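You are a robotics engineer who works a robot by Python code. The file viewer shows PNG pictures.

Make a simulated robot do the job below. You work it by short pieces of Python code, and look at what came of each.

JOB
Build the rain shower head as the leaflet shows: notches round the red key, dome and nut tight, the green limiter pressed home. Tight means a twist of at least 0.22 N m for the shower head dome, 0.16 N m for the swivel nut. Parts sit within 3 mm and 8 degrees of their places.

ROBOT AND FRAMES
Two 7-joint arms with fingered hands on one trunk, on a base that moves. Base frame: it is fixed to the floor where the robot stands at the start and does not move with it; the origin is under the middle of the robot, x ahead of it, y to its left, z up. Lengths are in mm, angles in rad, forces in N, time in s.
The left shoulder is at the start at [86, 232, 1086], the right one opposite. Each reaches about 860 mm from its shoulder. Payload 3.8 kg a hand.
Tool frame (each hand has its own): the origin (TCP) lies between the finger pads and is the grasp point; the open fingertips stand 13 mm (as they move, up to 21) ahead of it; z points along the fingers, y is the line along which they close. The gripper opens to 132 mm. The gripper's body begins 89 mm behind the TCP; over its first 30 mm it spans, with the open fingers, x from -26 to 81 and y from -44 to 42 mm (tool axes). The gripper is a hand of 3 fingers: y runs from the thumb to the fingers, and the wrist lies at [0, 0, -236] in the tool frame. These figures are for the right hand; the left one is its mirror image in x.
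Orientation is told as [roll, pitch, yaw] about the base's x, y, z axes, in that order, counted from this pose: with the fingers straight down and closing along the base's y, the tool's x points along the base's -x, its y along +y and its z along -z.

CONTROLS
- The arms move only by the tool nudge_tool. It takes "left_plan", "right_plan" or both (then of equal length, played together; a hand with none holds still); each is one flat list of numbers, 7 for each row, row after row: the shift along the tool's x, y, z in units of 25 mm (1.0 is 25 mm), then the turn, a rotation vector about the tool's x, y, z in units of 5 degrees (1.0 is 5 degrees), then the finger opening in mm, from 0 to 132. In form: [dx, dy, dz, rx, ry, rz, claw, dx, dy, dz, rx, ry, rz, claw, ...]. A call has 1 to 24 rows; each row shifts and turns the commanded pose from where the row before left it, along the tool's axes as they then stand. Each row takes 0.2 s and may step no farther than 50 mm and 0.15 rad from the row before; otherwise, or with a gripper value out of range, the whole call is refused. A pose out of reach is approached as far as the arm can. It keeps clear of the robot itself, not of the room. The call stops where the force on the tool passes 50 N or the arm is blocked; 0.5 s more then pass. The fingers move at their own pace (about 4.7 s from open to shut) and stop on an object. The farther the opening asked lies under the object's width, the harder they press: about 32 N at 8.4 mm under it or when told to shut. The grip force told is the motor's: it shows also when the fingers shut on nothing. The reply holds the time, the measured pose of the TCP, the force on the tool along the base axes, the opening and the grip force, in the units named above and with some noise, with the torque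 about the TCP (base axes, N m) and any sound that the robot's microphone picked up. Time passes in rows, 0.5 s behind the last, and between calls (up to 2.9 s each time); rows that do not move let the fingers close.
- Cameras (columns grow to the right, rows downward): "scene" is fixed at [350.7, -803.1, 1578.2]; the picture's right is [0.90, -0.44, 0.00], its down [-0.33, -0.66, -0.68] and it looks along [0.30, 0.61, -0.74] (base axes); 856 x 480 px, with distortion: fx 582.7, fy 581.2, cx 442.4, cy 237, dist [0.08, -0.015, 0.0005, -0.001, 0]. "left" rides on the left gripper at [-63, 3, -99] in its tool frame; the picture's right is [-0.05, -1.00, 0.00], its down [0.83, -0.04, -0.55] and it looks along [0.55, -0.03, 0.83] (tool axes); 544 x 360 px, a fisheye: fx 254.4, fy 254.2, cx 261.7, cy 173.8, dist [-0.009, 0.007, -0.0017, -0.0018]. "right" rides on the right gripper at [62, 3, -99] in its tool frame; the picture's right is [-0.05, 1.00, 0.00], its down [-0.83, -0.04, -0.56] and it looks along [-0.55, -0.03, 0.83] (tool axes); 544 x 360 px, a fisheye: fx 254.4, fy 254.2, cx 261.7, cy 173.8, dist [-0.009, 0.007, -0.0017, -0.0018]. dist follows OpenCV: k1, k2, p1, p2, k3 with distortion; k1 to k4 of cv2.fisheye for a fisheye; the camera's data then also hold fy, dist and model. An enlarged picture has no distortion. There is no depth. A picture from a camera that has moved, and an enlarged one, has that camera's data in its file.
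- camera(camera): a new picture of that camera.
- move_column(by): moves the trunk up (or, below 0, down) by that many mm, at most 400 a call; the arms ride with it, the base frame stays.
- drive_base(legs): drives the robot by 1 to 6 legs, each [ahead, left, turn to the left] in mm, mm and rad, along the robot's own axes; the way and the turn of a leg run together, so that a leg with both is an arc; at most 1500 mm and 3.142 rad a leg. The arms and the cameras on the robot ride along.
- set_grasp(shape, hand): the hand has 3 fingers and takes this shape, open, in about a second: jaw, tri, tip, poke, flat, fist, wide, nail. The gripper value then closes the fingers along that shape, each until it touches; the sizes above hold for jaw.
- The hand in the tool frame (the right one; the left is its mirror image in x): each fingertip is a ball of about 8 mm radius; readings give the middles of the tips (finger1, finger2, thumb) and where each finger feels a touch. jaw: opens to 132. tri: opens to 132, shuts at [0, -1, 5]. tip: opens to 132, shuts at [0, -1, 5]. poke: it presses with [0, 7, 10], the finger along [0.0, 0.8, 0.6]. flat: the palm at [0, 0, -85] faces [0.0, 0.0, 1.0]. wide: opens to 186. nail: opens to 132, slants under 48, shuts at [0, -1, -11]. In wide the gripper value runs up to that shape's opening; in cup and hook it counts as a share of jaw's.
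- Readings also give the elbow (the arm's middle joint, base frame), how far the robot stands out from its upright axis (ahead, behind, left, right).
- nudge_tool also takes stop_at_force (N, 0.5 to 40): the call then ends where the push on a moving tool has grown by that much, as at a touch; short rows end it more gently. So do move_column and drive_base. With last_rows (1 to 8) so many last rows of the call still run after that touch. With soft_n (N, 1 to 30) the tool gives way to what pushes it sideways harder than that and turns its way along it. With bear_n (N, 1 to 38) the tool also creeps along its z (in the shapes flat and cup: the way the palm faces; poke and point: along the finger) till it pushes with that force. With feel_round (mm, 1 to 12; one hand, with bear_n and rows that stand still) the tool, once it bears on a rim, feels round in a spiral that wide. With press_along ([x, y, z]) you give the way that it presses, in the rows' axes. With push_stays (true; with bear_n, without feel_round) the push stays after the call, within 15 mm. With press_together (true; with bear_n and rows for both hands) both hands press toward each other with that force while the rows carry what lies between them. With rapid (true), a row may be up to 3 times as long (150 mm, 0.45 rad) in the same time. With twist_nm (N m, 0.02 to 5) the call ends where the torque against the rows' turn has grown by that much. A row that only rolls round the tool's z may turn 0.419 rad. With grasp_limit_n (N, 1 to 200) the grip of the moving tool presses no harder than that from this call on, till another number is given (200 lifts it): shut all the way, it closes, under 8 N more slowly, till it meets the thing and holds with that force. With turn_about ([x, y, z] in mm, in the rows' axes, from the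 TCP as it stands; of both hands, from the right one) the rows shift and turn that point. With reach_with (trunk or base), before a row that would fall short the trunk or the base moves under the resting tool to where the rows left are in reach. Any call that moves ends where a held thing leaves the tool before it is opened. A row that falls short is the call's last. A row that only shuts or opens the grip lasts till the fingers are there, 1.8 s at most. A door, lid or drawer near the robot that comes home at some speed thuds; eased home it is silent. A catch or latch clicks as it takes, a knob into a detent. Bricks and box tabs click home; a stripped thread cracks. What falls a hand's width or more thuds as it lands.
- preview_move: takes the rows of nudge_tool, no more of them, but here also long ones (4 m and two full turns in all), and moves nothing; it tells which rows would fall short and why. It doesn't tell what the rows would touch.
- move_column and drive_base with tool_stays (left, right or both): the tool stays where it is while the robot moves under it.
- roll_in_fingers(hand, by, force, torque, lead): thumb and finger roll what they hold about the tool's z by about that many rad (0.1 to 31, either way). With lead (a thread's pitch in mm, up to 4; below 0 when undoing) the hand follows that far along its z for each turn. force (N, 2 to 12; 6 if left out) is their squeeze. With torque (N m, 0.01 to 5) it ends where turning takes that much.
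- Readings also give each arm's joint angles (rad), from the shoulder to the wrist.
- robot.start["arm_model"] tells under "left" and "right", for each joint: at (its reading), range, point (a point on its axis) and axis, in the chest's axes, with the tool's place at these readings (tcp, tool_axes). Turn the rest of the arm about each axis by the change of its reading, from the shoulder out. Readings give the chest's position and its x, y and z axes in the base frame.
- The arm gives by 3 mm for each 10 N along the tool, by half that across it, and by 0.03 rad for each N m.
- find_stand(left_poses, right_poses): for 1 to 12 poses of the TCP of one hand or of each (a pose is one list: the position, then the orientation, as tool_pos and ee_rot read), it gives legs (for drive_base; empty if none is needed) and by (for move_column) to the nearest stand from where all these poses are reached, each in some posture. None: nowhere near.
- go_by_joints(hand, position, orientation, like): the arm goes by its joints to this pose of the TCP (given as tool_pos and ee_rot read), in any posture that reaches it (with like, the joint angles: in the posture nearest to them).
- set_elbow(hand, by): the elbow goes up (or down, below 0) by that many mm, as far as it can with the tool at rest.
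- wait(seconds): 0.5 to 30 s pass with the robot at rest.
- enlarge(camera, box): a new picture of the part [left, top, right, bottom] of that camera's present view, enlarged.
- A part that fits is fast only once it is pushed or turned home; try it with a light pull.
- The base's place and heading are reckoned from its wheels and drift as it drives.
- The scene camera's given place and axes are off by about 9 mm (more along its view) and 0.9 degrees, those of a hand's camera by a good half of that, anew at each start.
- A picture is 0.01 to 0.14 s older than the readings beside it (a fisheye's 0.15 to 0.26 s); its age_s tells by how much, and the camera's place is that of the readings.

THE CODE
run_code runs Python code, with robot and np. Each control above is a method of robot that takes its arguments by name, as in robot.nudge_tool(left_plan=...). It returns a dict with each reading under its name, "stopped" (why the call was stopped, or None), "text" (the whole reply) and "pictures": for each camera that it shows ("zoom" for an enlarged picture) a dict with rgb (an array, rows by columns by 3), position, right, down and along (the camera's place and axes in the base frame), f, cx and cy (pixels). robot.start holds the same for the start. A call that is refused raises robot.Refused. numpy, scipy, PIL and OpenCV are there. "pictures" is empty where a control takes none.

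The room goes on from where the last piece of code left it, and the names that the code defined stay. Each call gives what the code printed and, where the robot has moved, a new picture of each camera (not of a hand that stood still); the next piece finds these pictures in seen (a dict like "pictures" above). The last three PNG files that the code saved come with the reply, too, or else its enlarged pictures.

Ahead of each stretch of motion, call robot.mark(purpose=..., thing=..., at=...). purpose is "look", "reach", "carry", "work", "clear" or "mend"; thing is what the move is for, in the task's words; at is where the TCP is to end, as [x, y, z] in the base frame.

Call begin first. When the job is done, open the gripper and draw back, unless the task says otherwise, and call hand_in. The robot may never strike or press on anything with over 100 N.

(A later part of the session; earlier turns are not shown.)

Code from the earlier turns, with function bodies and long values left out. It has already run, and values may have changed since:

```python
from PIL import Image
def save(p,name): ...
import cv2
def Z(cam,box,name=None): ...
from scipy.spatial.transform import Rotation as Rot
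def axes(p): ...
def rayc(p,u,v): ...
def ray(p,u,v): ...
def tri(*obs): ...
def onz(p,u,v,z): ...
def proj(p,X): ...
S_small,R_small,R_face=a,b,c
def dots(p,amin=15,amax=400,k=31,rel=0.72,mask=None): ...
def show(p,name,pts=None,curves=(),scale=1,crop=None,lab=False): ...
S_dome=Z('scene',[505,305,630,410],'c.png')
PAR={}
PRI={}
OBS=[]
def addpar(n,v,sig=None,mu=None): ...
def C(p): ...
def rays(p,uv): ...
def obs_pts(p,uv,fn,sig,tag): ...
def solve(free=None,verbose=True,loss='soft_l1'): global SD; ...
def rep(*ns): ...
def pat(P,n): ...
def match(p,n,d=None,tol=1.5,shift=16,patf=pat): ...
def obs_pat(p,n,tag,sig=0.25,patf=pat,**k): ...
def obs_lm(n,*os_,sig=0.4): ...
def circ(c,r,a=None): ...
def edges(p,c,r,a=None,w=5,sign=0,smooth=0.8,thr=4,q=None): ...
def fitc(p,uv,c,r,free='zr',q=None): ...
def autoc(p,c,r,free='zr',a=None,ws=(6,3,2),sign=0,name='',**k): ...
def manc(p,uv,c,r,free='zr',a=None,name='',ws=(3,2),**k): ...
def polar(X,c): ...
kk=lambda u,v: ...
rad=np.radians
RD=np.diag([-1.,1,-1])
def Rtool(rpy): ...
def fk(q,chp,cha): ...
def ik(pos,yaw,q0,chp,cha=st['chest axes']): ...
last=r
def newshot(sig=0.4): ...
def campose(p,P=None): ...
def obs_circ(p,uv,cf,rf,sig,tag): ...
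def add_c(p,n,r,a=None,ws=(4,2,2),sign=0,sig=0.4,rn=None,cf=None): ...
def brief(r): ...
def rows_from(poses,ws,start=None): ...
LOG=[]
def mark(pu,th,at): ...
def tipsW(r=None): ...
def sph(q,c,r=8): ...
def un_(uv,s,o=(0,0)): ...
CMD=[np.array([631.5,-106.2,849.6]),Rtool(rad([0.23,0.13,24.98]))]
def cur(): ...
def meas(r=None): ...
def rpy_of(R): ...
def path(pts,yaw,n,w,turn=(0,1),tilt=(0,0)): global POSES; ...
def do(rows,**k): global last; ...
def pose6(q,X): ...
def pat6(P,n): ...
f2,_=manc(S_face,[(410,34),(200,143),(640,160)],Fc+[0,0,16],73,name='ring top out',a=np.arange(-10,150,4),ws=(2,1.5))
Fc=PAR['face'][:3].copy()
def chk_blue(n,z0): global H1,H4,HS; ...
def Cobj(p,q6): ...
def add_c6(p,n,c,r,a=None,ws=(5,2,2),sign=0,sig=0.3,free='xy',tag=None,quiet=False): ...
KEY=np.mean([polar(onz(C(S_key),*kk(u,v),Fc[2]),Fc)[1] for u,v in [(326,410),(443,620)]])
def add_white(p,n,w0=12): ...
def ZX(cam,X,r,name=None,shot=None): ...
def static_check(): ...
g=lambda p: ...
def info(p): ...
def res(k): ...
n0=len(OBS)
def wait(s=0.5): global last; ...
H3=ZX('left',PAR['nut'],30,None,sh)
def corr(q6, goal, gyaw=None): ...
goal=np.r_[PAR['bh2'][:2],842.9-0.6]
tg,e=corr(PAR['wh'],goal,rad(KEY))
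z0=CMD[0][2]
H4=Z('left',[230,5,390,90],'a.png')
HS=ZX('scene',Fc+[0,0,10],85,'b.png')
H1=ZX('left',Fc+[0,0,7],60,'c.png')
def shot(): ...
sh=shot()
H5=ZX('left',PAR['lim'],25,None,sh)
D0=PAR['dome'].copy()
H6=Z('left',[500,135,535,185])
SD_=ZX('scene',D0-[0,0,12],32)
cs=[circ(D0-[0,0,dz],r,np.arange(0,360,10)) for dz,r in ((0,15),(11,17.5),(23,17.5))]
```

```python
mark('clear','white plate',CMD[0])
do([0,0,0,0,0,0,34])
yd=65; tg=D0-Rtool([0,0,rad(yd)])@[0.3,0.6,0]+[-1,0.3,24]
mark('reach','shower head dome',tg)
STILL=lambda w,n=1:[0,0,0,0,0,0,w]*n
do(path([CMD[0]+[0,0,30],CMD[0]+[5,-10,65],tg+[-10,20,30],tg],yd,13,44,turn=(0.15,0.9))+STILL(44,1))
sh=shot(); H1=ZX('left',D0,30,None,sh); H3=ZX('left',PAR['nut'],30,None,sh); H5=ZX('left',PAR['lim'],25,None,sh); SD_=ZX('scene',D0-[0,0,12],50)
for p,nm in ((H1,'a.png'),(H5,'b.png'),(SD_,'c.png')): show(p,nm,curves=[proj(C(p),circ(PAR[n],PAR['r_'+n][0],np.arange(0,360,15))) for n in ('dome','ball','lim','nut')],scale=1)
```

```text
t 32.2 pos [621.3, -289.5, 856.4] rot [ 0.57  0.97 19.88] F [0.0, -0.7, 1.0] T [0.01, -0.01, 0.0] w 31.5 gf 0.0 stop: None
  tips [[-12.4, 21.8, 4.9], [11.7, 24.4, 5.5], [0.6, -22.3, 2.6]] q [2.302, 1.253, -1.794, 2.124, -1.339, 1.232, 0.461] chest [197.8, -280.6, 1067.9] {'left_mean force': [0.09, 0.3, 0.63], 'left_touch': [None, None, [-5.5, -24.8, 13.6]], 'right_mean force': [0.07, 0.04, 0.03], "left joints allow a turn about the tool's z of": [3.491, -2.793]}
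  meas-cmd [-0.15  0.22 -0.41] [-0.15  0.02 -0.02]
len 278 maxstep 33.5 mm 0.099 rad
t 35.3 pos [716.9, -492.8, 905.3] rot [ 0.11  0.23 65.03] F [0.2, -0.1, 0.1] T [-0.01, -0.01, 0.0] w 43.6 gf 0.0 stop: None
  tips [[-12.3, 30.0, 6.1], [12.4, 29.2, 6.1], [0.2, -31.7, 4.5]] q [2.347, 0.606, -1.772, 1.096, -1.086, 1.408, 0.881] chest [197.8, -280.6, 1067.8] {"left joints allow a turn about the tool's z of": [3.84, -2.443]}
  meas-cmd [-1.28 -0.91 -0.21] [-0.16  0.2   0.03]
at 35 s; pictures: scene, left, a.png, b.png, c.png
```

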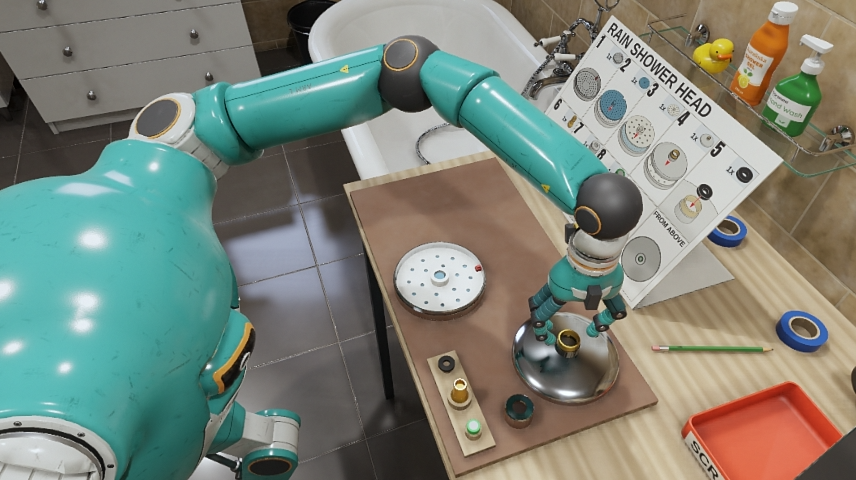

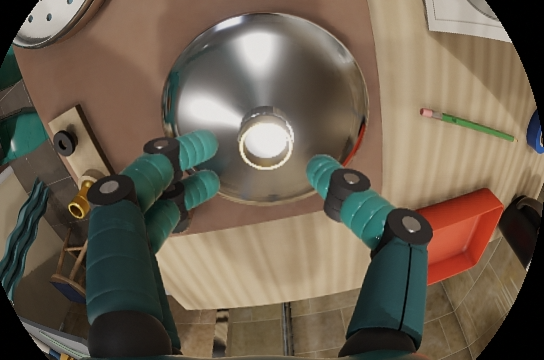

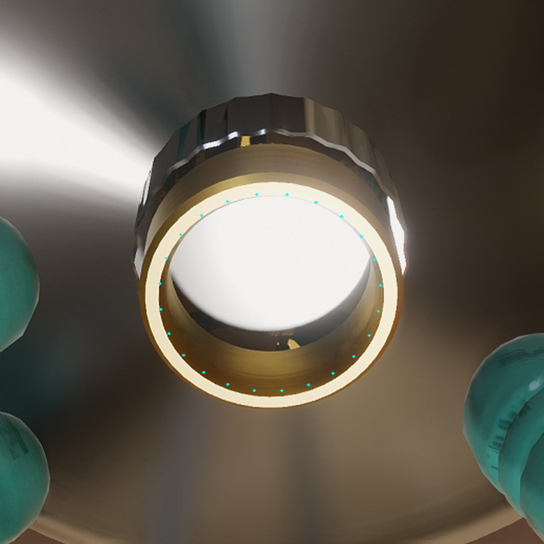

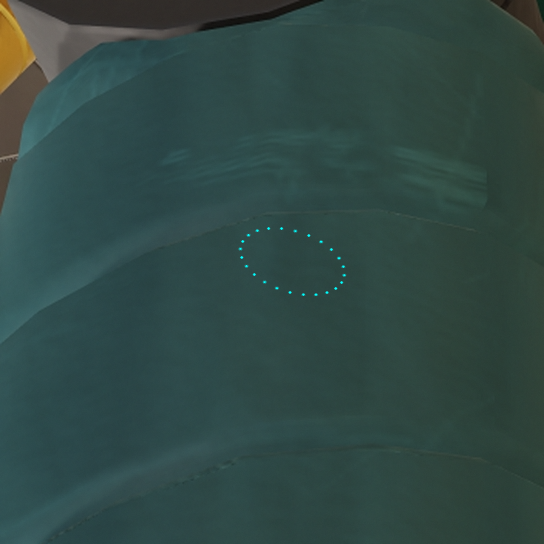

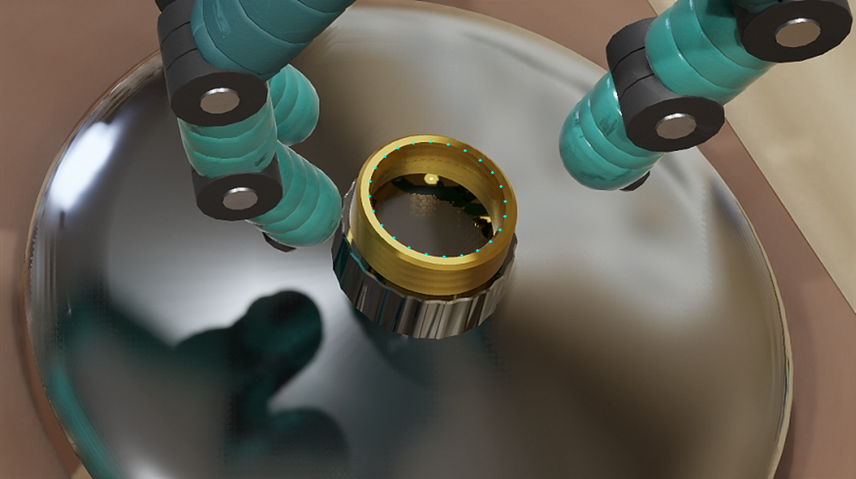

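```python
y,_=autoc(H1,D0,14.7,'xyr',sign=-1,ws=(5,2),name='collar out'); print(y[:3]-D0)
y,_=autoc(H1,D0,13.1,'xyr',sign=1,ws=(4,2),a=np.arange(150,340,4),name='collar in'); print(y[:3]-D0)
y,_=manc(H1,[(270,351),(180,300),(365,285)],y[:3]-[0,0,9],13.1,'z',a=np.arange(190,300,4),name='collar floor')
HD=ZX('left',D0-[0,0,35],85,None,sh)
y,_=autoc(HD,D0-[0,0,40],76.5,'zr',a=np.arange(0,130,3),ws=(8,3,2),name='dome rim')
show(HD,'c.png',curves=[proj(C(HD),circ(y[:3],y[3],np.arange(0,360,5)))],scale=1.6)
tg=D0-Rtool([0,0,rad(yd)])@[0.3,0.6,0]+[0.5,0.3,-8.8]
mark('reach','shower head dome',tg)
do(path([tg+[0,0,15],tg],yd,7,44)+STILL(44))
```

```text
collar out [ 718.48 -492.74  881.51   15.  ] med err 0.01 72
[-0.04 -0.53  0.  ]
collar in [ 718.48 -492.7   881.51   13.39] med err 0.01 48
[-0.04 -0.49  0.  ]
collar floor [ 718.48 -492.7   870.59   13.1 ] med err 0.03 27
dome rim [ 718.51 -492.21  842.11   76.17] med err 0.25 44
len 33 maxstep 7.3 mm 0.000 rad
t 37.0 pos [718.9, -491.3, 871.8] rot [ 0.06  0.23 65.03] F [0.5, 1.0, -0.3] T [-0.01, 0.02, -0.04] w 43.6 gf 0.2 stop: None
  tips [[-12.3, 30.0, 6.1], [12.4, 29.2, 6.1], [0.2, -31.7, 4.5]] q [2.297, 0.6, -1.785, 1.115, -1.115, 1.351, 0.89] chest [197.9, -280.6, 1067.8] {"left joints allow a turn about the tool's z of": [3.84, -2.443]}
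  meas-cmd [-0.78  0.59 -0.91] [-0.18  0.15  0.03]
at 37 s; pictures: scene, left, c.png
```

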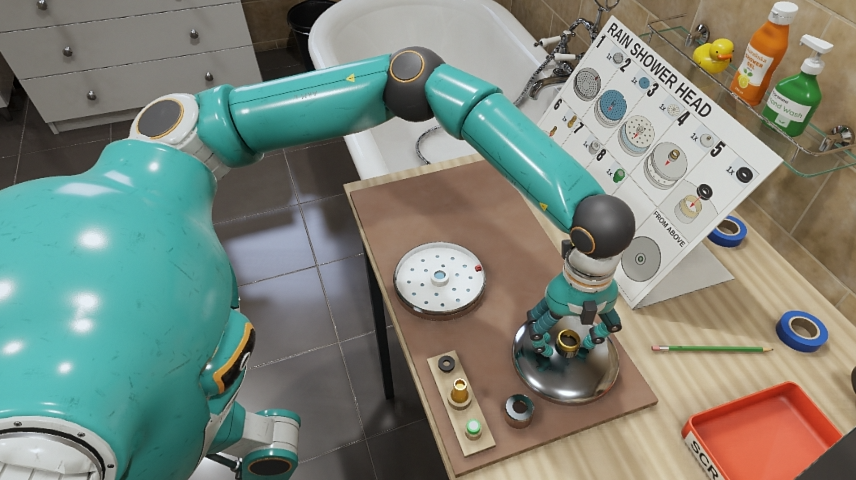

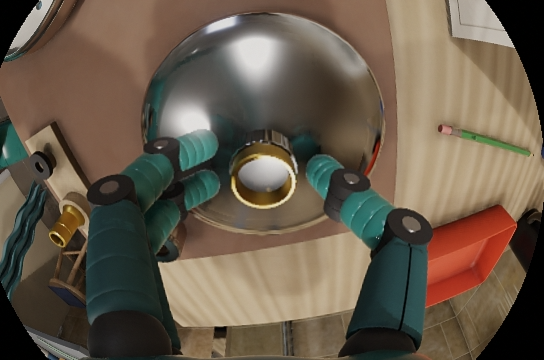

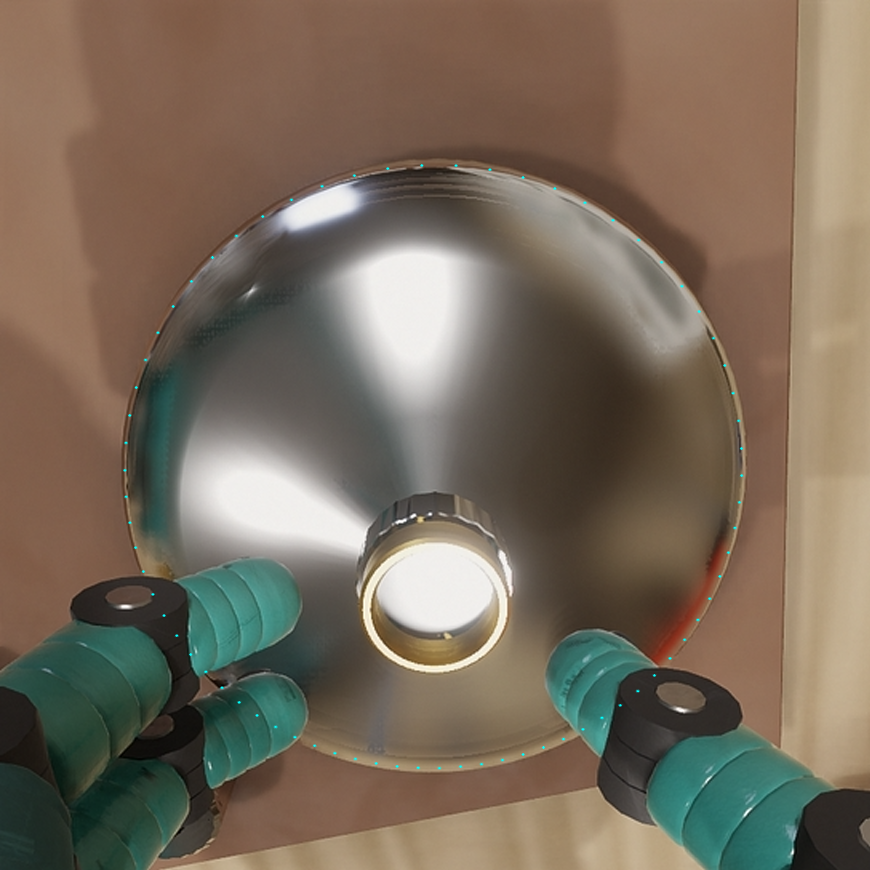

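```python
sh10=sh; H1_10=H1
add_c(H1_10,'dome',14.7,rn='r_dome_o',sign=-1,ws=(6,2)); add_c(H1_10,'dome',13.1,sign=1,ws=(5,2),a=np.arange(150,340,4))
add_c(SD_,'dome',13.1,sign=1,ws=(3,2))
sh=shot(); H1=ZX('left',D0,30,None,sh); H3=ZX('left',PAR['seal'],22,None,sh); H5=ZX('left',PAR['ball'],20,None,sh); H7=ZX('left',PAR['matC'],30,None,sh)
add_c(H1,'dome',14.7,rn='r_dome_o',sign=-1,ws=(12,4,2)); add_c(H1,'dome',13.1,sign=1,ws=(12,4,2),a=np.arange(150,340,4))
for p,nm in ((H1,'a.png'),(H3,'b.png'),(H5,'c.png')): show(p,nm,curves=[proj(C(p),circ(PAR[n],PAR['r_'+n][0],np.arange(0,360,15))) for n in ('dome','ball','seal')],scale=1)
```

```text
dome left [ 718.48 -492.74  881.51   15.  ] med err 0.01 72
    off [-0.04 -0.53]
dome left [ 718.48 -492.75  881.51   13.39] med err 0.01 48
    off [-0.03 -0.54]
dome scene [ 718.46 -492.27  881.51   13.15] med err 0.01 68
    off [-0.05 -0.06]
dome left [ 719.8  -492.55  881.51   14.05] med err 0.09 38
    off [ 1.28 -0.34]
dome left [ 720.06 -491.73  881.51   13.2 ] med err 0.00 48
    off [1.55 0.49]
at 37 s; pictures: a.png, b.png, c.png
```

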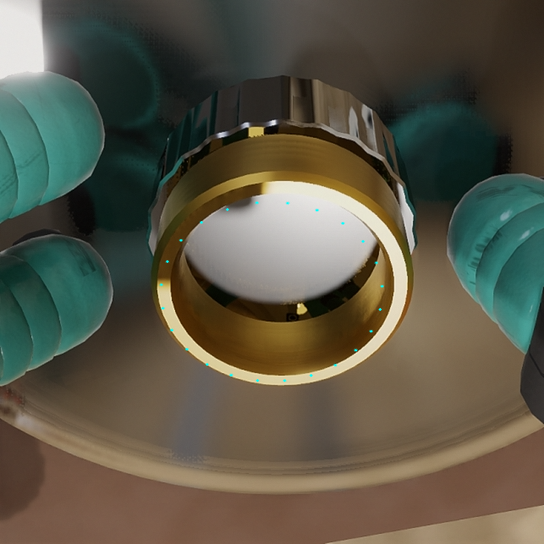

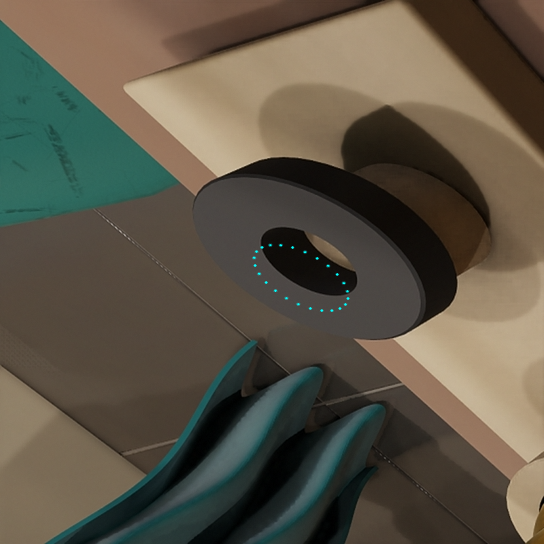

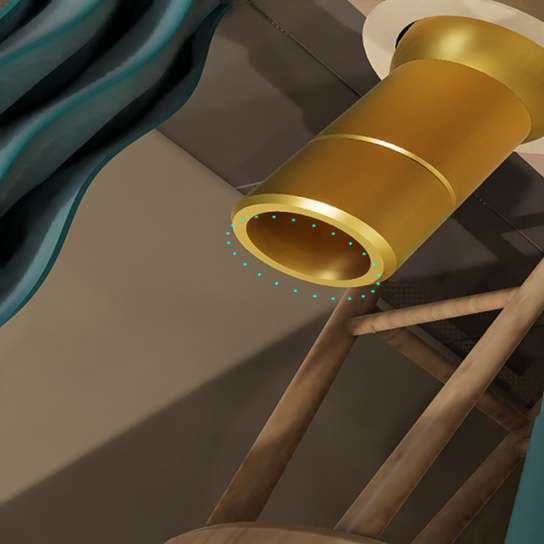

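```python
del OBS[-2]
obs_pts(H3,(309,261.5),lambda P:P['seal'],0.2,'t'); obs_pts(H5,(308,246),lambda P:P['ball'],0.2,'t')
solve([sh],verbose=False); del OBS[-2:]
add_c(H3,'seal',5,ws=(4,2),a=np.arange(-30,130,4)); add_c(H5,'ball',6.7,rn='r_ball_i',ws=(4,2),sign=1); add_c(S_small,'ball',6.7,rn='r_ball_i',a=np.arange(-50,180,4),ws=(2,2))
add_c(H1,'dome',14.7,rn='r_dome_o',sign=-1,ws=(4,2),a=np.arange(180,410,4))
PRI['s2']=(np.zeros(6),np.array([1.5,1.5,1.5,.005,.005,.01])); PRI['s1']=(np.zeros(6),np.array([1.2,1.2,1.2,.003,.003,.003]))
solve(verbose=False); res(9); rep('left','scene','face','dome','seal','ball','lim','nut','r_dome','r_dome_o','r_ball_i','r_ball','r_seal','s1','s2','s4','s5','s8','s9','s10','s11')
def truepose(sh):
    p,R=meas(); s=PAR[sh]; dR=Rot.from_rotvec(s[3:]).as_matrix(); o=p+R@[-66.5,3,-104]; return o+s[:3]+dR@(p-o),dR@R
p,R=truepose(sh); print(p,R.T@(PAR['dome']-p))
```

```text
seal left [ 554.75 -433.63  854.66    4.98] med err 0.01 40
    off [0.35 0.06]
ball left [ 547.87 -484.76  881.88    6.81] med err 0.03 68
    off [-0.08 -0.1 ]
ball scene [ 547.97 -484.62  881.88    6.69] med err 0.01 58
    off [0.03 0.04]
dome left [ 718.54 -492.14  881.51   14.8 ] med err 0.00 58
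    off [0.03 0.07]
limCls9:0.03 domeCls10:0.03 domeCls10:0.04 domeCs:0.07 domeCls11:0.03 sealCls11:0.07 ballCls11:0.05 ballCs:0.06 domeCls11:0.02
left [ 0.2  -0.35 -6.23  0.53  0.12  0.05] +- [0.55 0.58 0.56 0.04 0.07 0.1 ]
scene [ 3.29 -4.24 -3.99  0.17  0.29  0.21] +- [2.   0.9  0.92 0.04 0.09 0.09]
face [ 619.06 -286.6   835.71    0.  ] +- [0.47 0.37 0.49 0.  ]
dome [ 718.49 -492.1   882.15] +- [0.83 0.46 0.6 ]
seal [ 554.66 -433.34  854.69] +- [0.72 0.43 0.52]
ball [ 548.16 -484.38  882.18] +- [0.82 0.45 0.53]
lim [ 541.8  -533.37  860.68] +- [0.91 0.46 0.54]
nut [ 609.94 -537.66  856.66] +- [0.92 0.43 0.54]
r_dome [13.14] +- [0.05]
r_dome_o [14.77] +- [0.08]
r_ball_i [6.74] +- [0.05]
r_ball [8.23] +- [0.05]
r_seal [4.86] +- [0.04]
s1 [-0.25  1.39  1.46 -0.13 -0.07 -0.1 ] +- [0.71 0.53 0.33 0.04 0.06 0.05]
s2 [ 0.2  -0.21 -0.29  0.03  0.02 -0.2 ] +- [0.61 0.5  0.29 0.05 0.1  0.05]
s4 [ 1.31 -0.39 -0.38 -0.04 -0.05  0.04] +- [0.57 0.5  0.28 0.05 0.06 0.05]
s5 [ 0.16 -0.09  1.47  0.08 -0.06  0.06] +- [0.54 0.56 0.28 0.05 0.07 0.05]
s8 [ 0.92 -0.21 -0.07  0.   -0.05 -0.01] +- [0.52 0.57 0.42 0.09 0.11 0.05]
s9 [ 1.22  0.16 -0.71  0.04 -0.07 -0.15] +- [0.54 0.62 0.5  0.11 0.13 0.05]
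s10 [-0.52 -0.73 -1.03  0.    0.01 -0.  ] +- [0.85 0.71 0.75 0.16 0.17 0.17]
s11 [-1.73 -0.97  0.79  0.08  0.12  0.1 ] +- [0.81 0.69 0.54 0.13 0.14 0.12]
[ 717.07 -492.17  872.56] [-0.63 -1.23 -9.59]
at 37 s; pictures: none, as the robot has not moved
```

```python
Fc=PAR['face'][:3].copy(); D0=PAR['dome'].copy()
mark('reach','shower head dome',CMD[0]+CMD[1]@[-0.8,-1.6,0])
do([-0.8/25,-1.6/25,0,0,0,0,36]+STILL(0,2),grasp_limit_n=32)
def dome_in_hand(name=None,guess=(0.3,0.6,-9.6)):
    # collar centre in the tool frame, from the hand camera alone
    p,R=meas(); c=p+R@np.array(guess); Hh=ZX('left',c,30)
    q=C(Hh); Rl=R@RD; q.update(position=Rl.T@(q['position']-p),right=Rl.T@q['right'],down=Rl.T@q['down'],along=Rl.T@q['along'])
    y=np.r_[RD@np.array(guess),PAR['r_dome'][0]]
    for w in (12,5,2):
        uv=edges(Hh,y[:3],y[3],np.arange(80,280,4),w,1,q=q); y,e=fitc(Hh,uv,y[:3],y[3],'xy' if w>3 else 'xyz',q=q)
    if name: show(Hh,name,curves=[proj(q,circ(y[:3],y[3],np.arange(0,360,10)))])
    print('collar in tool',RD@y[:3],e); return RD@y[:3]
hd=dome_in_hand('a.png'); SD_=ZX('scene',D0-[0,0,20],90,'b.png')
```

```text
t 38.9 pos [720.6, -490.8, 873.2] rot [ 0.52  0.34 65.09] F [-0.2, 0.5, 2.5] T [0.13, 0.17, 0.03] w 26.1 gf 32.1 stop: None
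  tips [[-12.3, 18.4, 5.1], [13.1, 19.1, 3.8], [0.1, -22.1, 3.0]] q [2.295, 0.593, -1.784, 1.096, -1.112, 1.36, 0.88] chest [197.7, -280.6, 1067.8] {'left_mean force': [-0.76, 0.23, 2.67], 'left_touch': [[-8.2, 14.8, 8.7], [8.5, 15.7, 3.9], [1.3, -17.3, 2.5]], 'right_mean force': [-0.16, -0.15, -0.21], "left joints allow a turn about the tool's z of": [3.84, -2.443]}
  meas-cmd [-0.87  1.04  0.49] [-0.09  0.61  0.09]
collar in tool [  0.46   0.39 -11.57] 0.033307758050247216
at 39 s; pictures: scene, left, a.png, b.png
```

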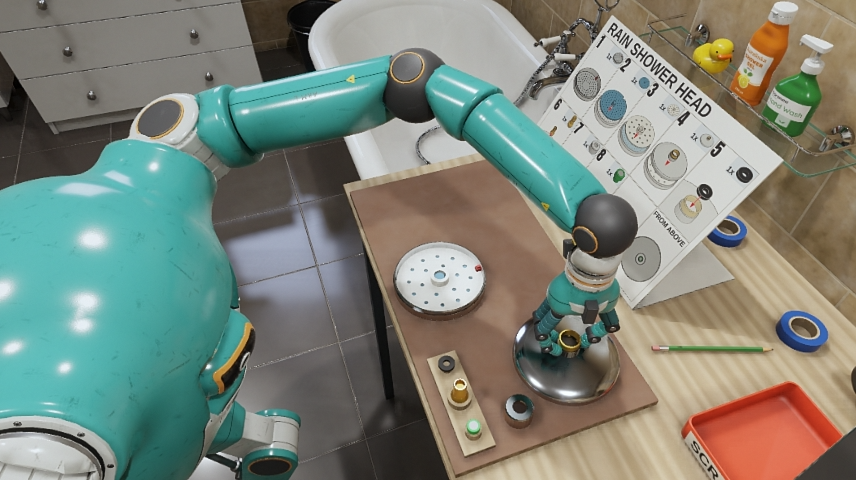

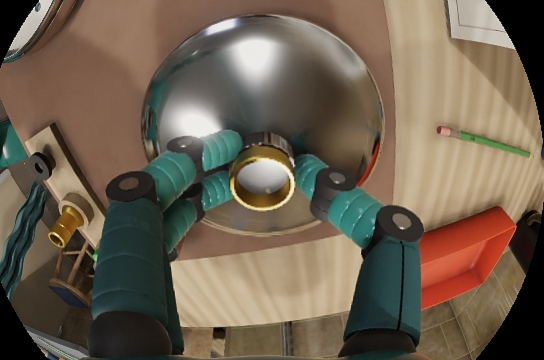

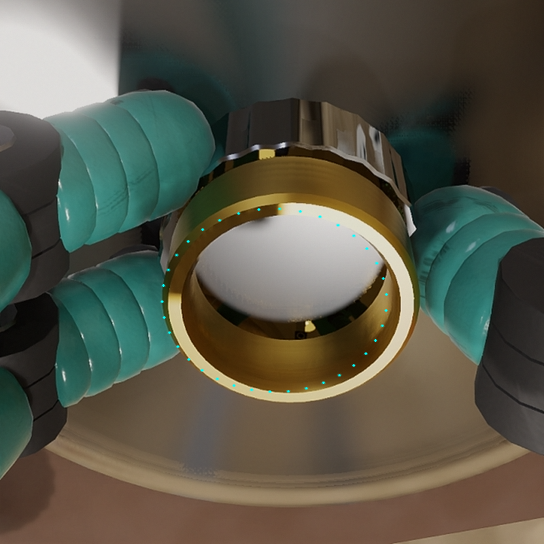

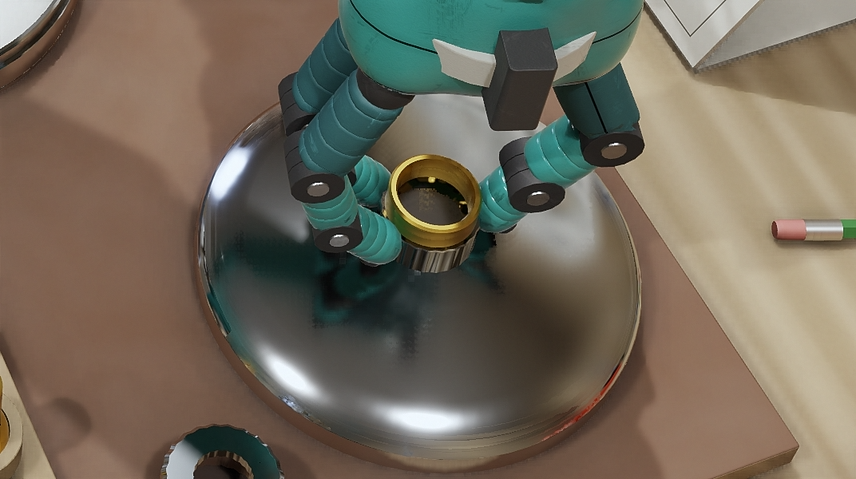

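```python
y5=105
tg=Fc-Rtool([0,0,rad(y5)])@[0.8,-1.0,0]; tg[2]=CMD[0][2]+32; tg[0]-=0.5
mark('carry','shower head dome',tg)
do(path([CMD[0]+[0,0,22],CMD[0]+[-5,12,50],tg+[8,-17,20],tg],y5,14,0,turn=(0.1,0.9))+STILL(0,2))
sh=shot(); p,R=meas(); c=p+R@[0.8,-1,-11]
H1=ZX('left',c,30,'a.png',sh); HD2=ZX('left',c-[0,0,38],80,'b.png',sh); SD2=ZX('scene',c-[0,0,35],95,'c.png'); SC2=ZX('scene',c-[0,0,5],35)
```

```text
len 267 maxstep 29.7 mm 0.076 rad
t 42.2 pos [617.6, -286.9, 904.1] rot [  0.    -0.11 105.02] F [-0.4, 0.6, -2.0] T [0.03, 0.02, 0.03] w 26.2 gf 32.2 stop: None
  tips [[-12.3, 17.0, 4.9], [11.9, 18.9, 4.9], [0.1, -22.1, 3.0]] q [2.573, 1.262, -1.979, 2.135, -1.192, 1.203, 1.892] chest [198.0, -280.4, 1067.7] {'left_mean force': [0.46, 0.6, -2.22], 'left_touch': [[-8.5, 14.3, 6.0], [8.2, 14.9, 4.8], [1.5, -16.2, 3.7]], 'right_mean force': [0.31, 0.09, 0.29], "left joints allow a turn about the tool's z of": [4.887, -1.222]}
  meas-cmd [ 0.21 -0.82 -0.61] [0.11 0.03 0.02]
at 42 s; pictures: scene, left, a.png, b.png, c.png
```

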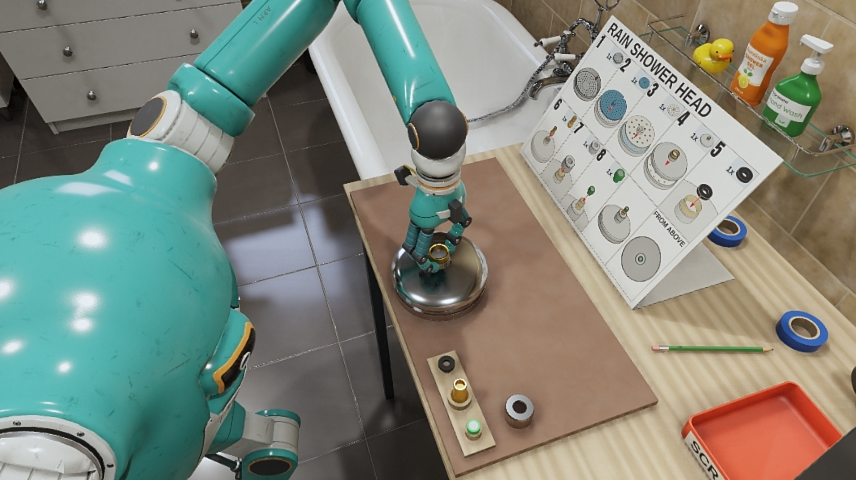

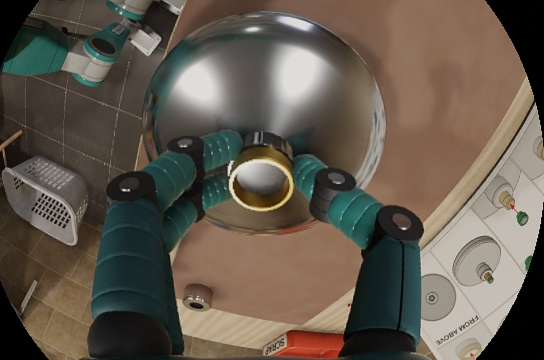

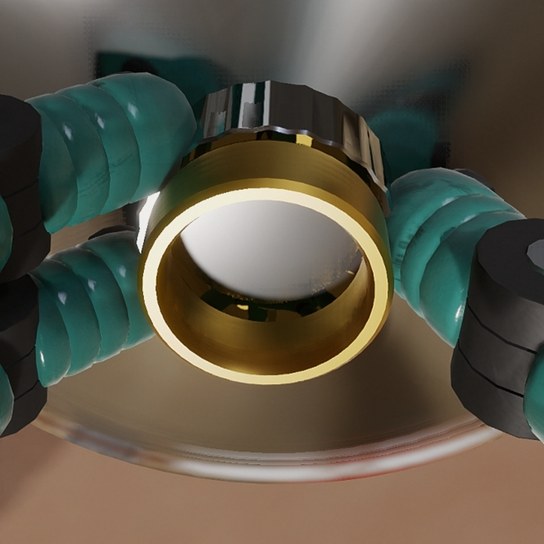

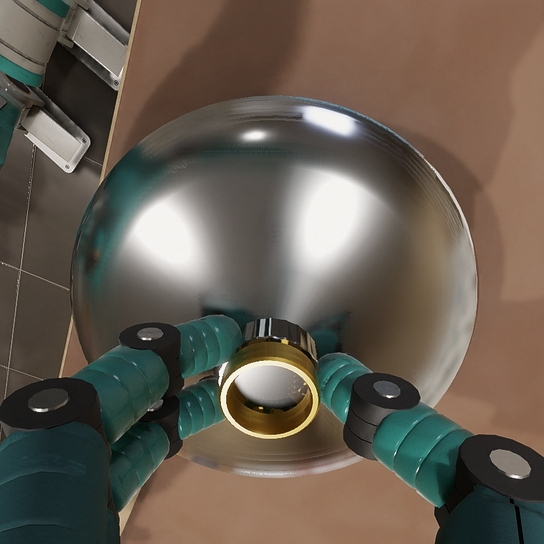

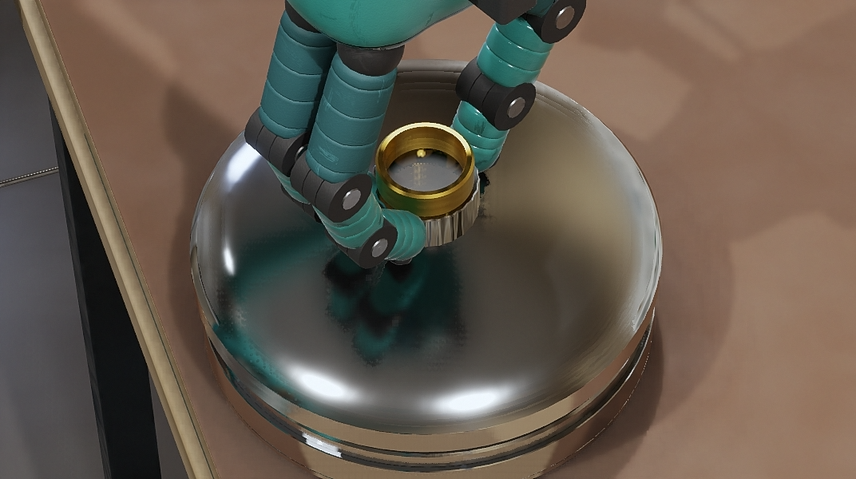

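```python
RI_,RO_=PAR['r_dome'][0],PAR['r_dome_o'][0]
addpar('dh',[*c,0,0,0],[50,50,50,.1,.1,1e-4])
obs_pts(H1,(264,291),lambda P:P['dh'][:3],0.2,'t'); obs_pts(SD2,(425,160),lambda P:P['dh'][:3],0.2,'t'); solve(['dh',sh],verbose=False); del OBS[-2:]
H3=ZX('left',PAR['nut'],30,None,sh)
add_c6(H1,'dh',[0,0,0],RO_,sign=-1,ws=(6,3,2)); add_c6(H1,'dh',[0,0,0],RI_,sign=1,a=np.arange(180,390,4),ws=(6,3,2))
add_c6(SC2,'dh',[0,0,0],RO_,sign=-1,a=np.arange(-10,140,4),ws=(6,3,2)); add_c6(SC2,'dh',[0,0,0],RI_,sign=1,ws=(6,3,2))
add_c(H3,'nut',9.5,ws=(10,4,2))
solve(['dh',sh],verbose=False); res(5); rep('dh',sh)
print('collar off',PAR['dh'][:3]-Fc,'skirt off',pose6(PAR['dh'],np.array([[0,0,-49.3]]))-Fc)
def strip(p,q6,z,r0=70,r1=84,sc=12):
    q=Cobj(p,np.array(q6,float)); a=np.radians(np.arange(0,360,0.3)); r=np.arange(r0,r1,1/sc); A,Rr=np.meshgrid(a,r)
    U=proj(q,np.c_[(Rr*np.cos(A)).ravel(),(Rr*np.sin(A)).ravel(),np.full(A.size,z)]).reshape(*A.shape,2).astype(np.float32)
    im=cv2.remap(p['rgb'],U[...,0],U[...,1],cv2.INTER_CUBIC)
    for rr_ in range(int(r0)+1,int(r1),2): im[int((rr_-r0)*sc),::25]=(0,255,255) if rr_!=77 else (255,255,0)
    im[:2]=255; return im
Image.fromarray(np.vstack([strip(S_dome,[*D0,0,0,0],-40),strip(SD2,PAR['dh'],-40),strip(HD,[*D0,0,0,rad(-40)],-40),strip(HD2,PAR['dh'],-40)])).save('a.png')
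show(SC2,'b.png',curves=[proj(Cobj(SC2,PAR['dh']),circ([0,0,z],r,np.arange(0,360,10))) for z,r in ((0,RI_),(0,RO_),(-10.5,RI_))],scale=2,crop=(230,60,630,420))
show(H3,'c.png',curves=[proj(C(H3),circ(PAR['nut'],9.5,np.arange(0,360,15)))])
```

```text
dh left c [0, 0, 0] 14.765387284318995 -> [ 0.21 -0.19  0.   14.77] err 0.11 72 / 72
dh left c [0, 0, 0] 13.141868562784227 -> [ 0.32 -0.17  0.   13.14] err 0.08 53 / 53
dh scene c [0, 0, 0] 14.765387284318995 -> [ 0.27  1.11  0.   14.77] err 0.06 38 / 38
dh scene c [0, 0, 0] 13.141868562784227 -> [ 0.34  0.97  0.   13.14] err 0.04 36 / 36
nut left [ 609.86 -538.21  856.66    9.58] med err 0.06 72
    off [-0.08 -0.55]
dhl:0.03 dhl:0.03 dhs:0.11 dhs:0.10 nutCls12:0.08
dh [ 617.39 -287.75  913.59    1.09   -0.99   -0.  ] +- [0.18 0.35 0.4  0.38 0.41 0.01]
s12 [-0.85  0.3  -0.39  0.    0.01  0.03] +- [0.34 0.59 0.57 0.12 0.16 0.06]
collar off [-1.67 -1.15 77.88] skirt off [[-0.82 -0.21 28.6 ]]
at 42 s; pictures: a.png, b.png, c.png
```

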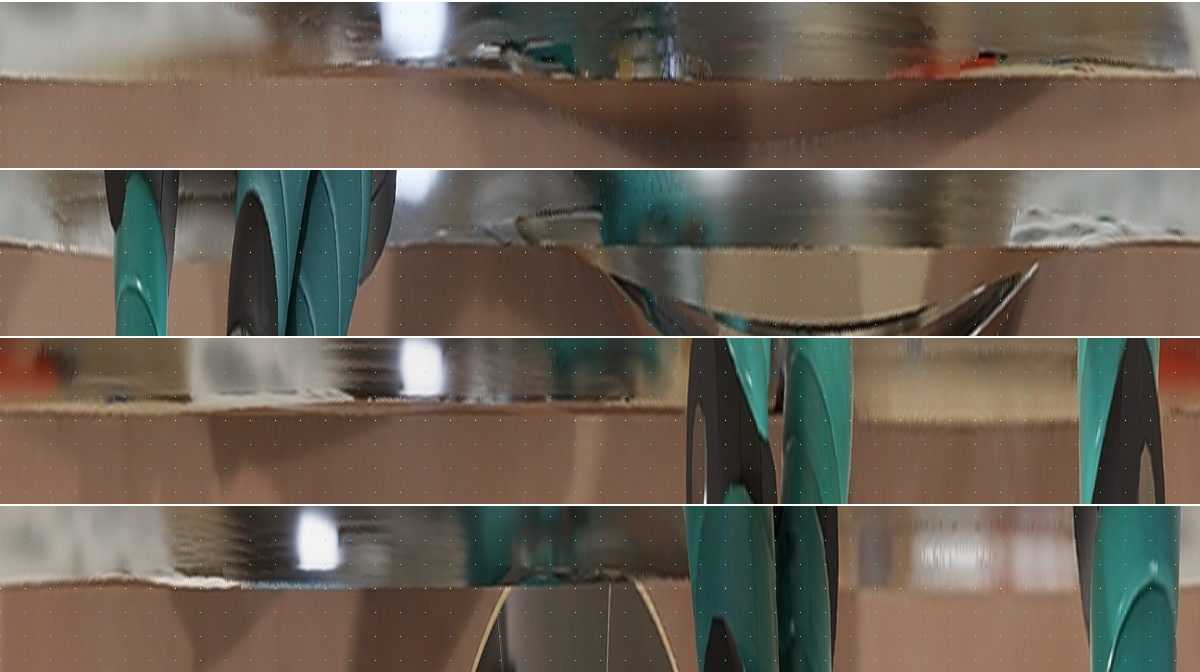

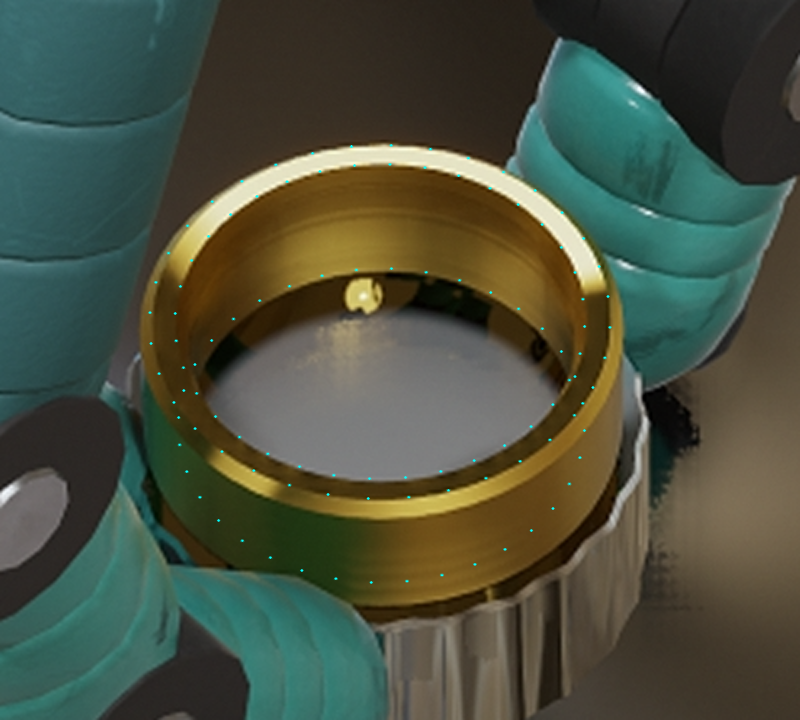

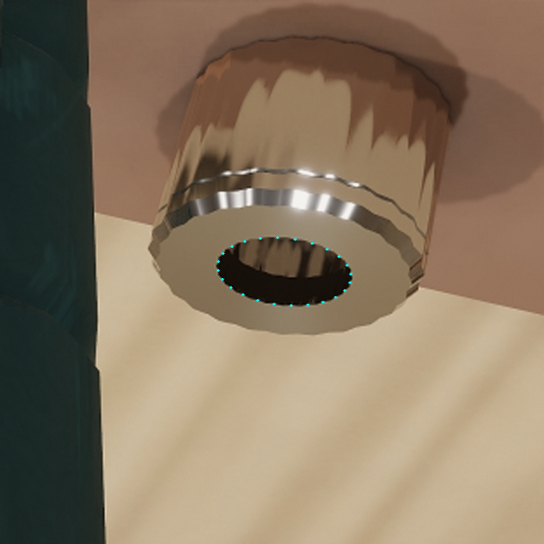

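```python
goal=np.r_[Fc[:2],PAR['dh'][2]-7]; tg,e=corr(PAR['dh'],goal); print(tg-CMD[0],e)
mark('carry','shower head dome',tg-[0,0,8])
z0=CMD[0][2]
rows=path([[*tg[:2],z0-2],tg],e[2],4,0,turn=(0,0.9),tilt=e[:2])
Rt=POSES[-1][1]; dn=Rt.T@[0,0,-1.2]/25
do(rows+[*dn,0,0,0,0]*12,stop_at_force=4)
def look_dome(n,zg=None):
    global sh,H1,H3,SD2,SC2,HD2
    sh=shot(); p,R=meas(); c=p+R@hdt; addpar(n,[*c,0,0,0],[50,50,50,.1,.1,1e-4])
    H1=ZX('left',c,30,None,sh); SD2=ZX('scene',c-[0,0,42],95); SC2=ZX('scene',c-[0,0,5],35); H3=ZX('left',PAR['nut'],30,None,sh)
    add_c6(H1,n,[0,0,0],RO_,sign=-1,ws=(9,3,2)); add_c6(SC2,n,[0,0,0],RO_,sign=-1,a=np.arange(-10,140,4),ws=(12,3,2)); add_c(H3,'nut',9.5,ws=(10,4,2))
    solve([n,sh],verbose=False)
    add_c6(H1,n,[0,0,0],RI_,sign=1,a=np.arange(180,390,4),ws=(3,2)); add_c6(SC2,n,[0,0,0],RI_,sign=0,ws=(2,2))
    solve([n,sh],verbose=False); res(5); rep(n,sh); print('collar off',PAR[n][:3]-Fc,'skirt off',pose6(PAR[n],np.array([[0,0,-49.3]]))-Fc)
    show(SD2,'a.png',scale=1.4); Image.fromarray(strip(SD2,PAR[n],-40)).save('b.png')
_l=last; last=LOG[-2]; p,R=truepose('s12'); last=_l; hdt=R.T@(PAR['dh'][:3]-p); print(hdt)
look_dome('dh2')
```

```text
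[ 1.52  0.98 -7.03] [  1.24   0.79 105.  ]
len 7 maxstep 2.6 mm 0.008 rad
t 44.9 pos [619.3, -285.3, 891.9] rot [  1.03   0.74 105.2 ] F [-0.4, 0.3, -1.9] T [-0.05, 0.05, 0.03] w 26.2 gf 32.3 stop: stopped in row 11 (left hand): the force on the tool changed by as much as was asked; the commanded pose now lies on the row's line, as far along as the tool got
  tips [[-12.3, 17.0, 4.9], [11.9, 18.7, 4.4], [0.1, -22.1, 3.0]] q [2.539, 1.278, -1.983, 2.142, -1.215, 1.171, 1.881] chest [198.0, -280.3, 1067.7] {'left_touch': [[-7.8, 14.2, 5.1], [9.3, 15.7, 4.0], [1.1, -17.5, 2.5]], "left joints allow a turn about the tool's z of": [4.887, -1.396], 'stopped in row 11 (left hand)': "the force on the tool changed by as much as was asked; the commanded pose now lies on the row's line, as far along as the tool got"}
  meas-cmd [ 0.39 -0.2   8.62] [ 0.1  -0.19  0.2 ]
[ 1.27 -0.3  -9.88]
dh2 left c [0, 0, 0] 14.765387284318995 -> [ 0.52  1.38  0.   14.77] err 0.06 72 / 72
dh2 scene c [0, 0, 0] 14.765387284318995 -> [-1.02  0.76  0.   14.77] err 0.05 37 / 37
nut left [ 611.27 -538.11  856.66    9.61] med err 0.06 72
    off [ 1.33 -0.45]
dh2 left c [0, 0, 0] 13.141868562784227 -> [-0.   -0.02  0.   13.14] err 0.03 53 / 53
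dh2 scene c [0, 0, 0] 13.141868562784227 -> [ 0.14 -0.22  0.   13.14] err 0.06 70 / 71
dh2l:0.03 dh2s:0.13 nutCls13:0.08 dh2l:0.02 dh2s:0.06
dh2 [ 619.12 -285.61  901.78    0.24    0.06    0.  ] +- [0.15 0.29 0.37 0.22 0.29 0.01]
s13 [-1.32 -1.12 -0.46  0.03  0.03  0.02] +- [0.32 0.5  0.56 0.11 0.15 0.05]
collar off [ 0.06  0.99 66.07] skirt off [[ 0.01  1.19 16.77]]
at 45 s; pictures: scene, left, a.png, b.png
```

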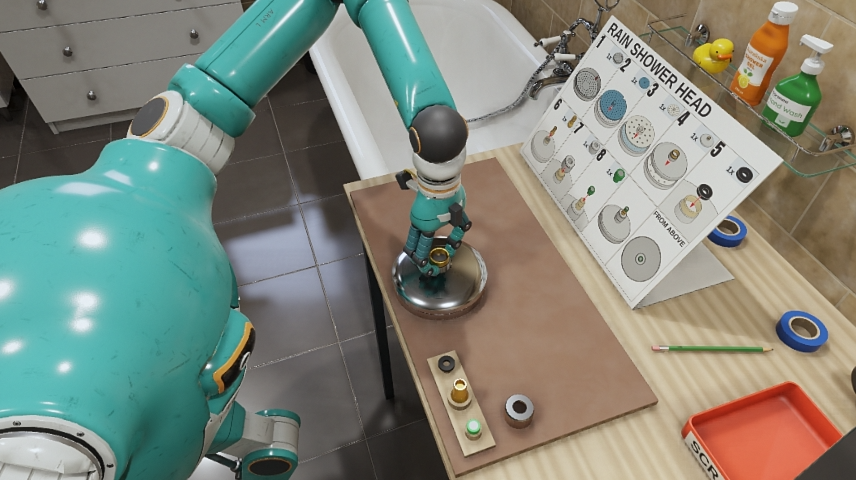

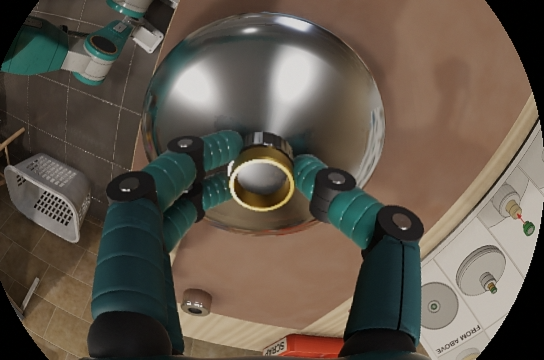

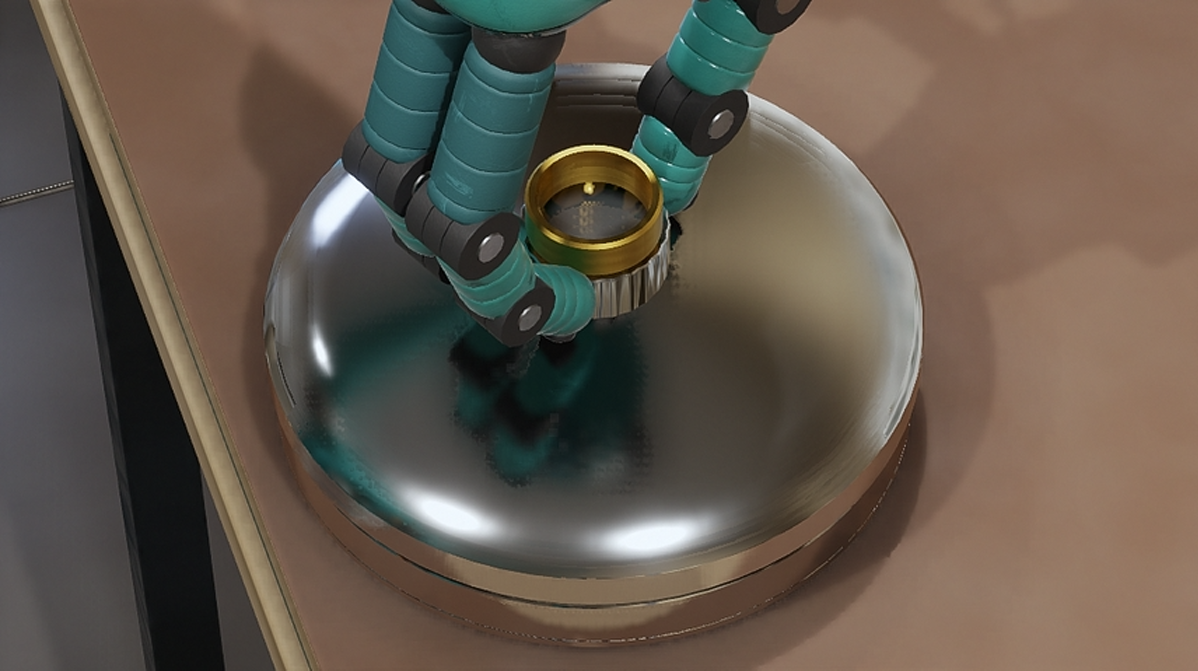

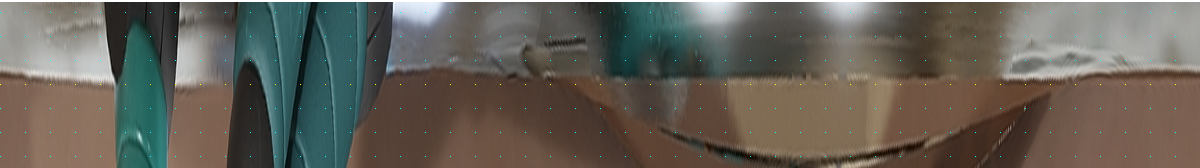

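```python
mark('work','shower head dome',CMD[0])
d_=CMD[1].T@[0,-0.8,0]/25
do([*d_,0,0,0,0]+STILL(0,5),bear_n=8); print(last['text'][-600:])
look_dome('dh3')
```

```text
t 46.2 pos [619.1, -285.5, 891.6] rot [  1.09   0.74 105.08] F [1.5, 4.0, 7.9] T [0.05, 0.15, 0.0] w 26.3 gf 32.0 stop: None
  tips [[-12.3, 17.0, 4.9], [11.9, 18.7, 4.4], [0.1, -22.1, 3.0]] q [2.536, 1.276, -1.981, 2.142, -1.216, 1.171, 1.885] chest [197.6, -279.9, 1067.7] {'left_mean force': [0.8, 3.76, 6.66], 'left_touch': [[-8.0, 13.7, 7.6], [9.3, 13.5, 4.0], [0.6, -16.8, 2.6]], 'right_mean force': [0.01, -0.24, 0.29], "left joints allow a turn about the tool's z of": [4.887, -1.222]}
  meas-cmd [-0.2  0.6 -0.3] [-0.01  0.06 -0.12]
2, -0.03, 0.01]
right_gripper_width: 131.5
right_gripper_force: 0.0
right_shape: jaw
right_fingertips: [[12.9, 74.0, 5.1], [-12.1, 73.8, 5.4], [0.2, -75.2, 5.0]]
right_joint angles: [-0.161, 1.775, 1.176, 1.857, 1.934, -2.011, -1.07]
right_elbow: [32.0, -813.7, 1137.0]
left joints allow a turn about the tool's z of: [4.887, -1.222]
trunk travel left (down, up): [-369.0, 113.0]
robot x, y, heading: [158.0, -263.1, -0.422]
stands out: [486.0, 280.0, 501.0, 621.0]
chest position: [197.6, -279.9, 1067.7]
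chest axes: [[0.8098, -0.3651, -0.4594], [0.4109, 0.9117, -0.0003], [0.4189, -0.1885, 0.8883]]
dh3 left c [0, 0, 0] 14.765387284318995 -> [ 0.68  1.31  0.   14.77] err 0.09 72 / 72
dh3 scene c [0, 0, 0] 14.765387284318995 -> [-0.74  1.09  0.   14.77] err 0.05 37 / 37
nut left [ 611.19 -538.1   856.66    9.61] med err 0.06 72
    off [ 1.25 -0.44]
dh3 left c [0, 0, 0] 13.141868562784227 -> [-0.01 -0.01  0.   13.14] err 0.04 53 / 53
dh3 scene c [0, 0, 0] 13.141868562784227 -> [ 0.14 -0.21  0.   13.14] err 0.04 66 / 67
dh3l:0.03 dh3s:0.13 nutCls14:0.08 dh3l:0.02 dh3s:0.06
dh3 [ 619.11 -285.66  901.71    0.19    0.02   -0.  ] +- [0.15 0.29 0.37 0.22 0.29 0.01]
s14 [-1.26 -1.05 -0.47  0.02  0.03  0.02] +- [0.32 0.5  0.56 0.11 0.15 0.05]
collar off [ 0.05  0.94 66.01] skirt off [[ 0.03  1.11 16.71]]
at 46 s; pictures: scene, a.png, b.png
```

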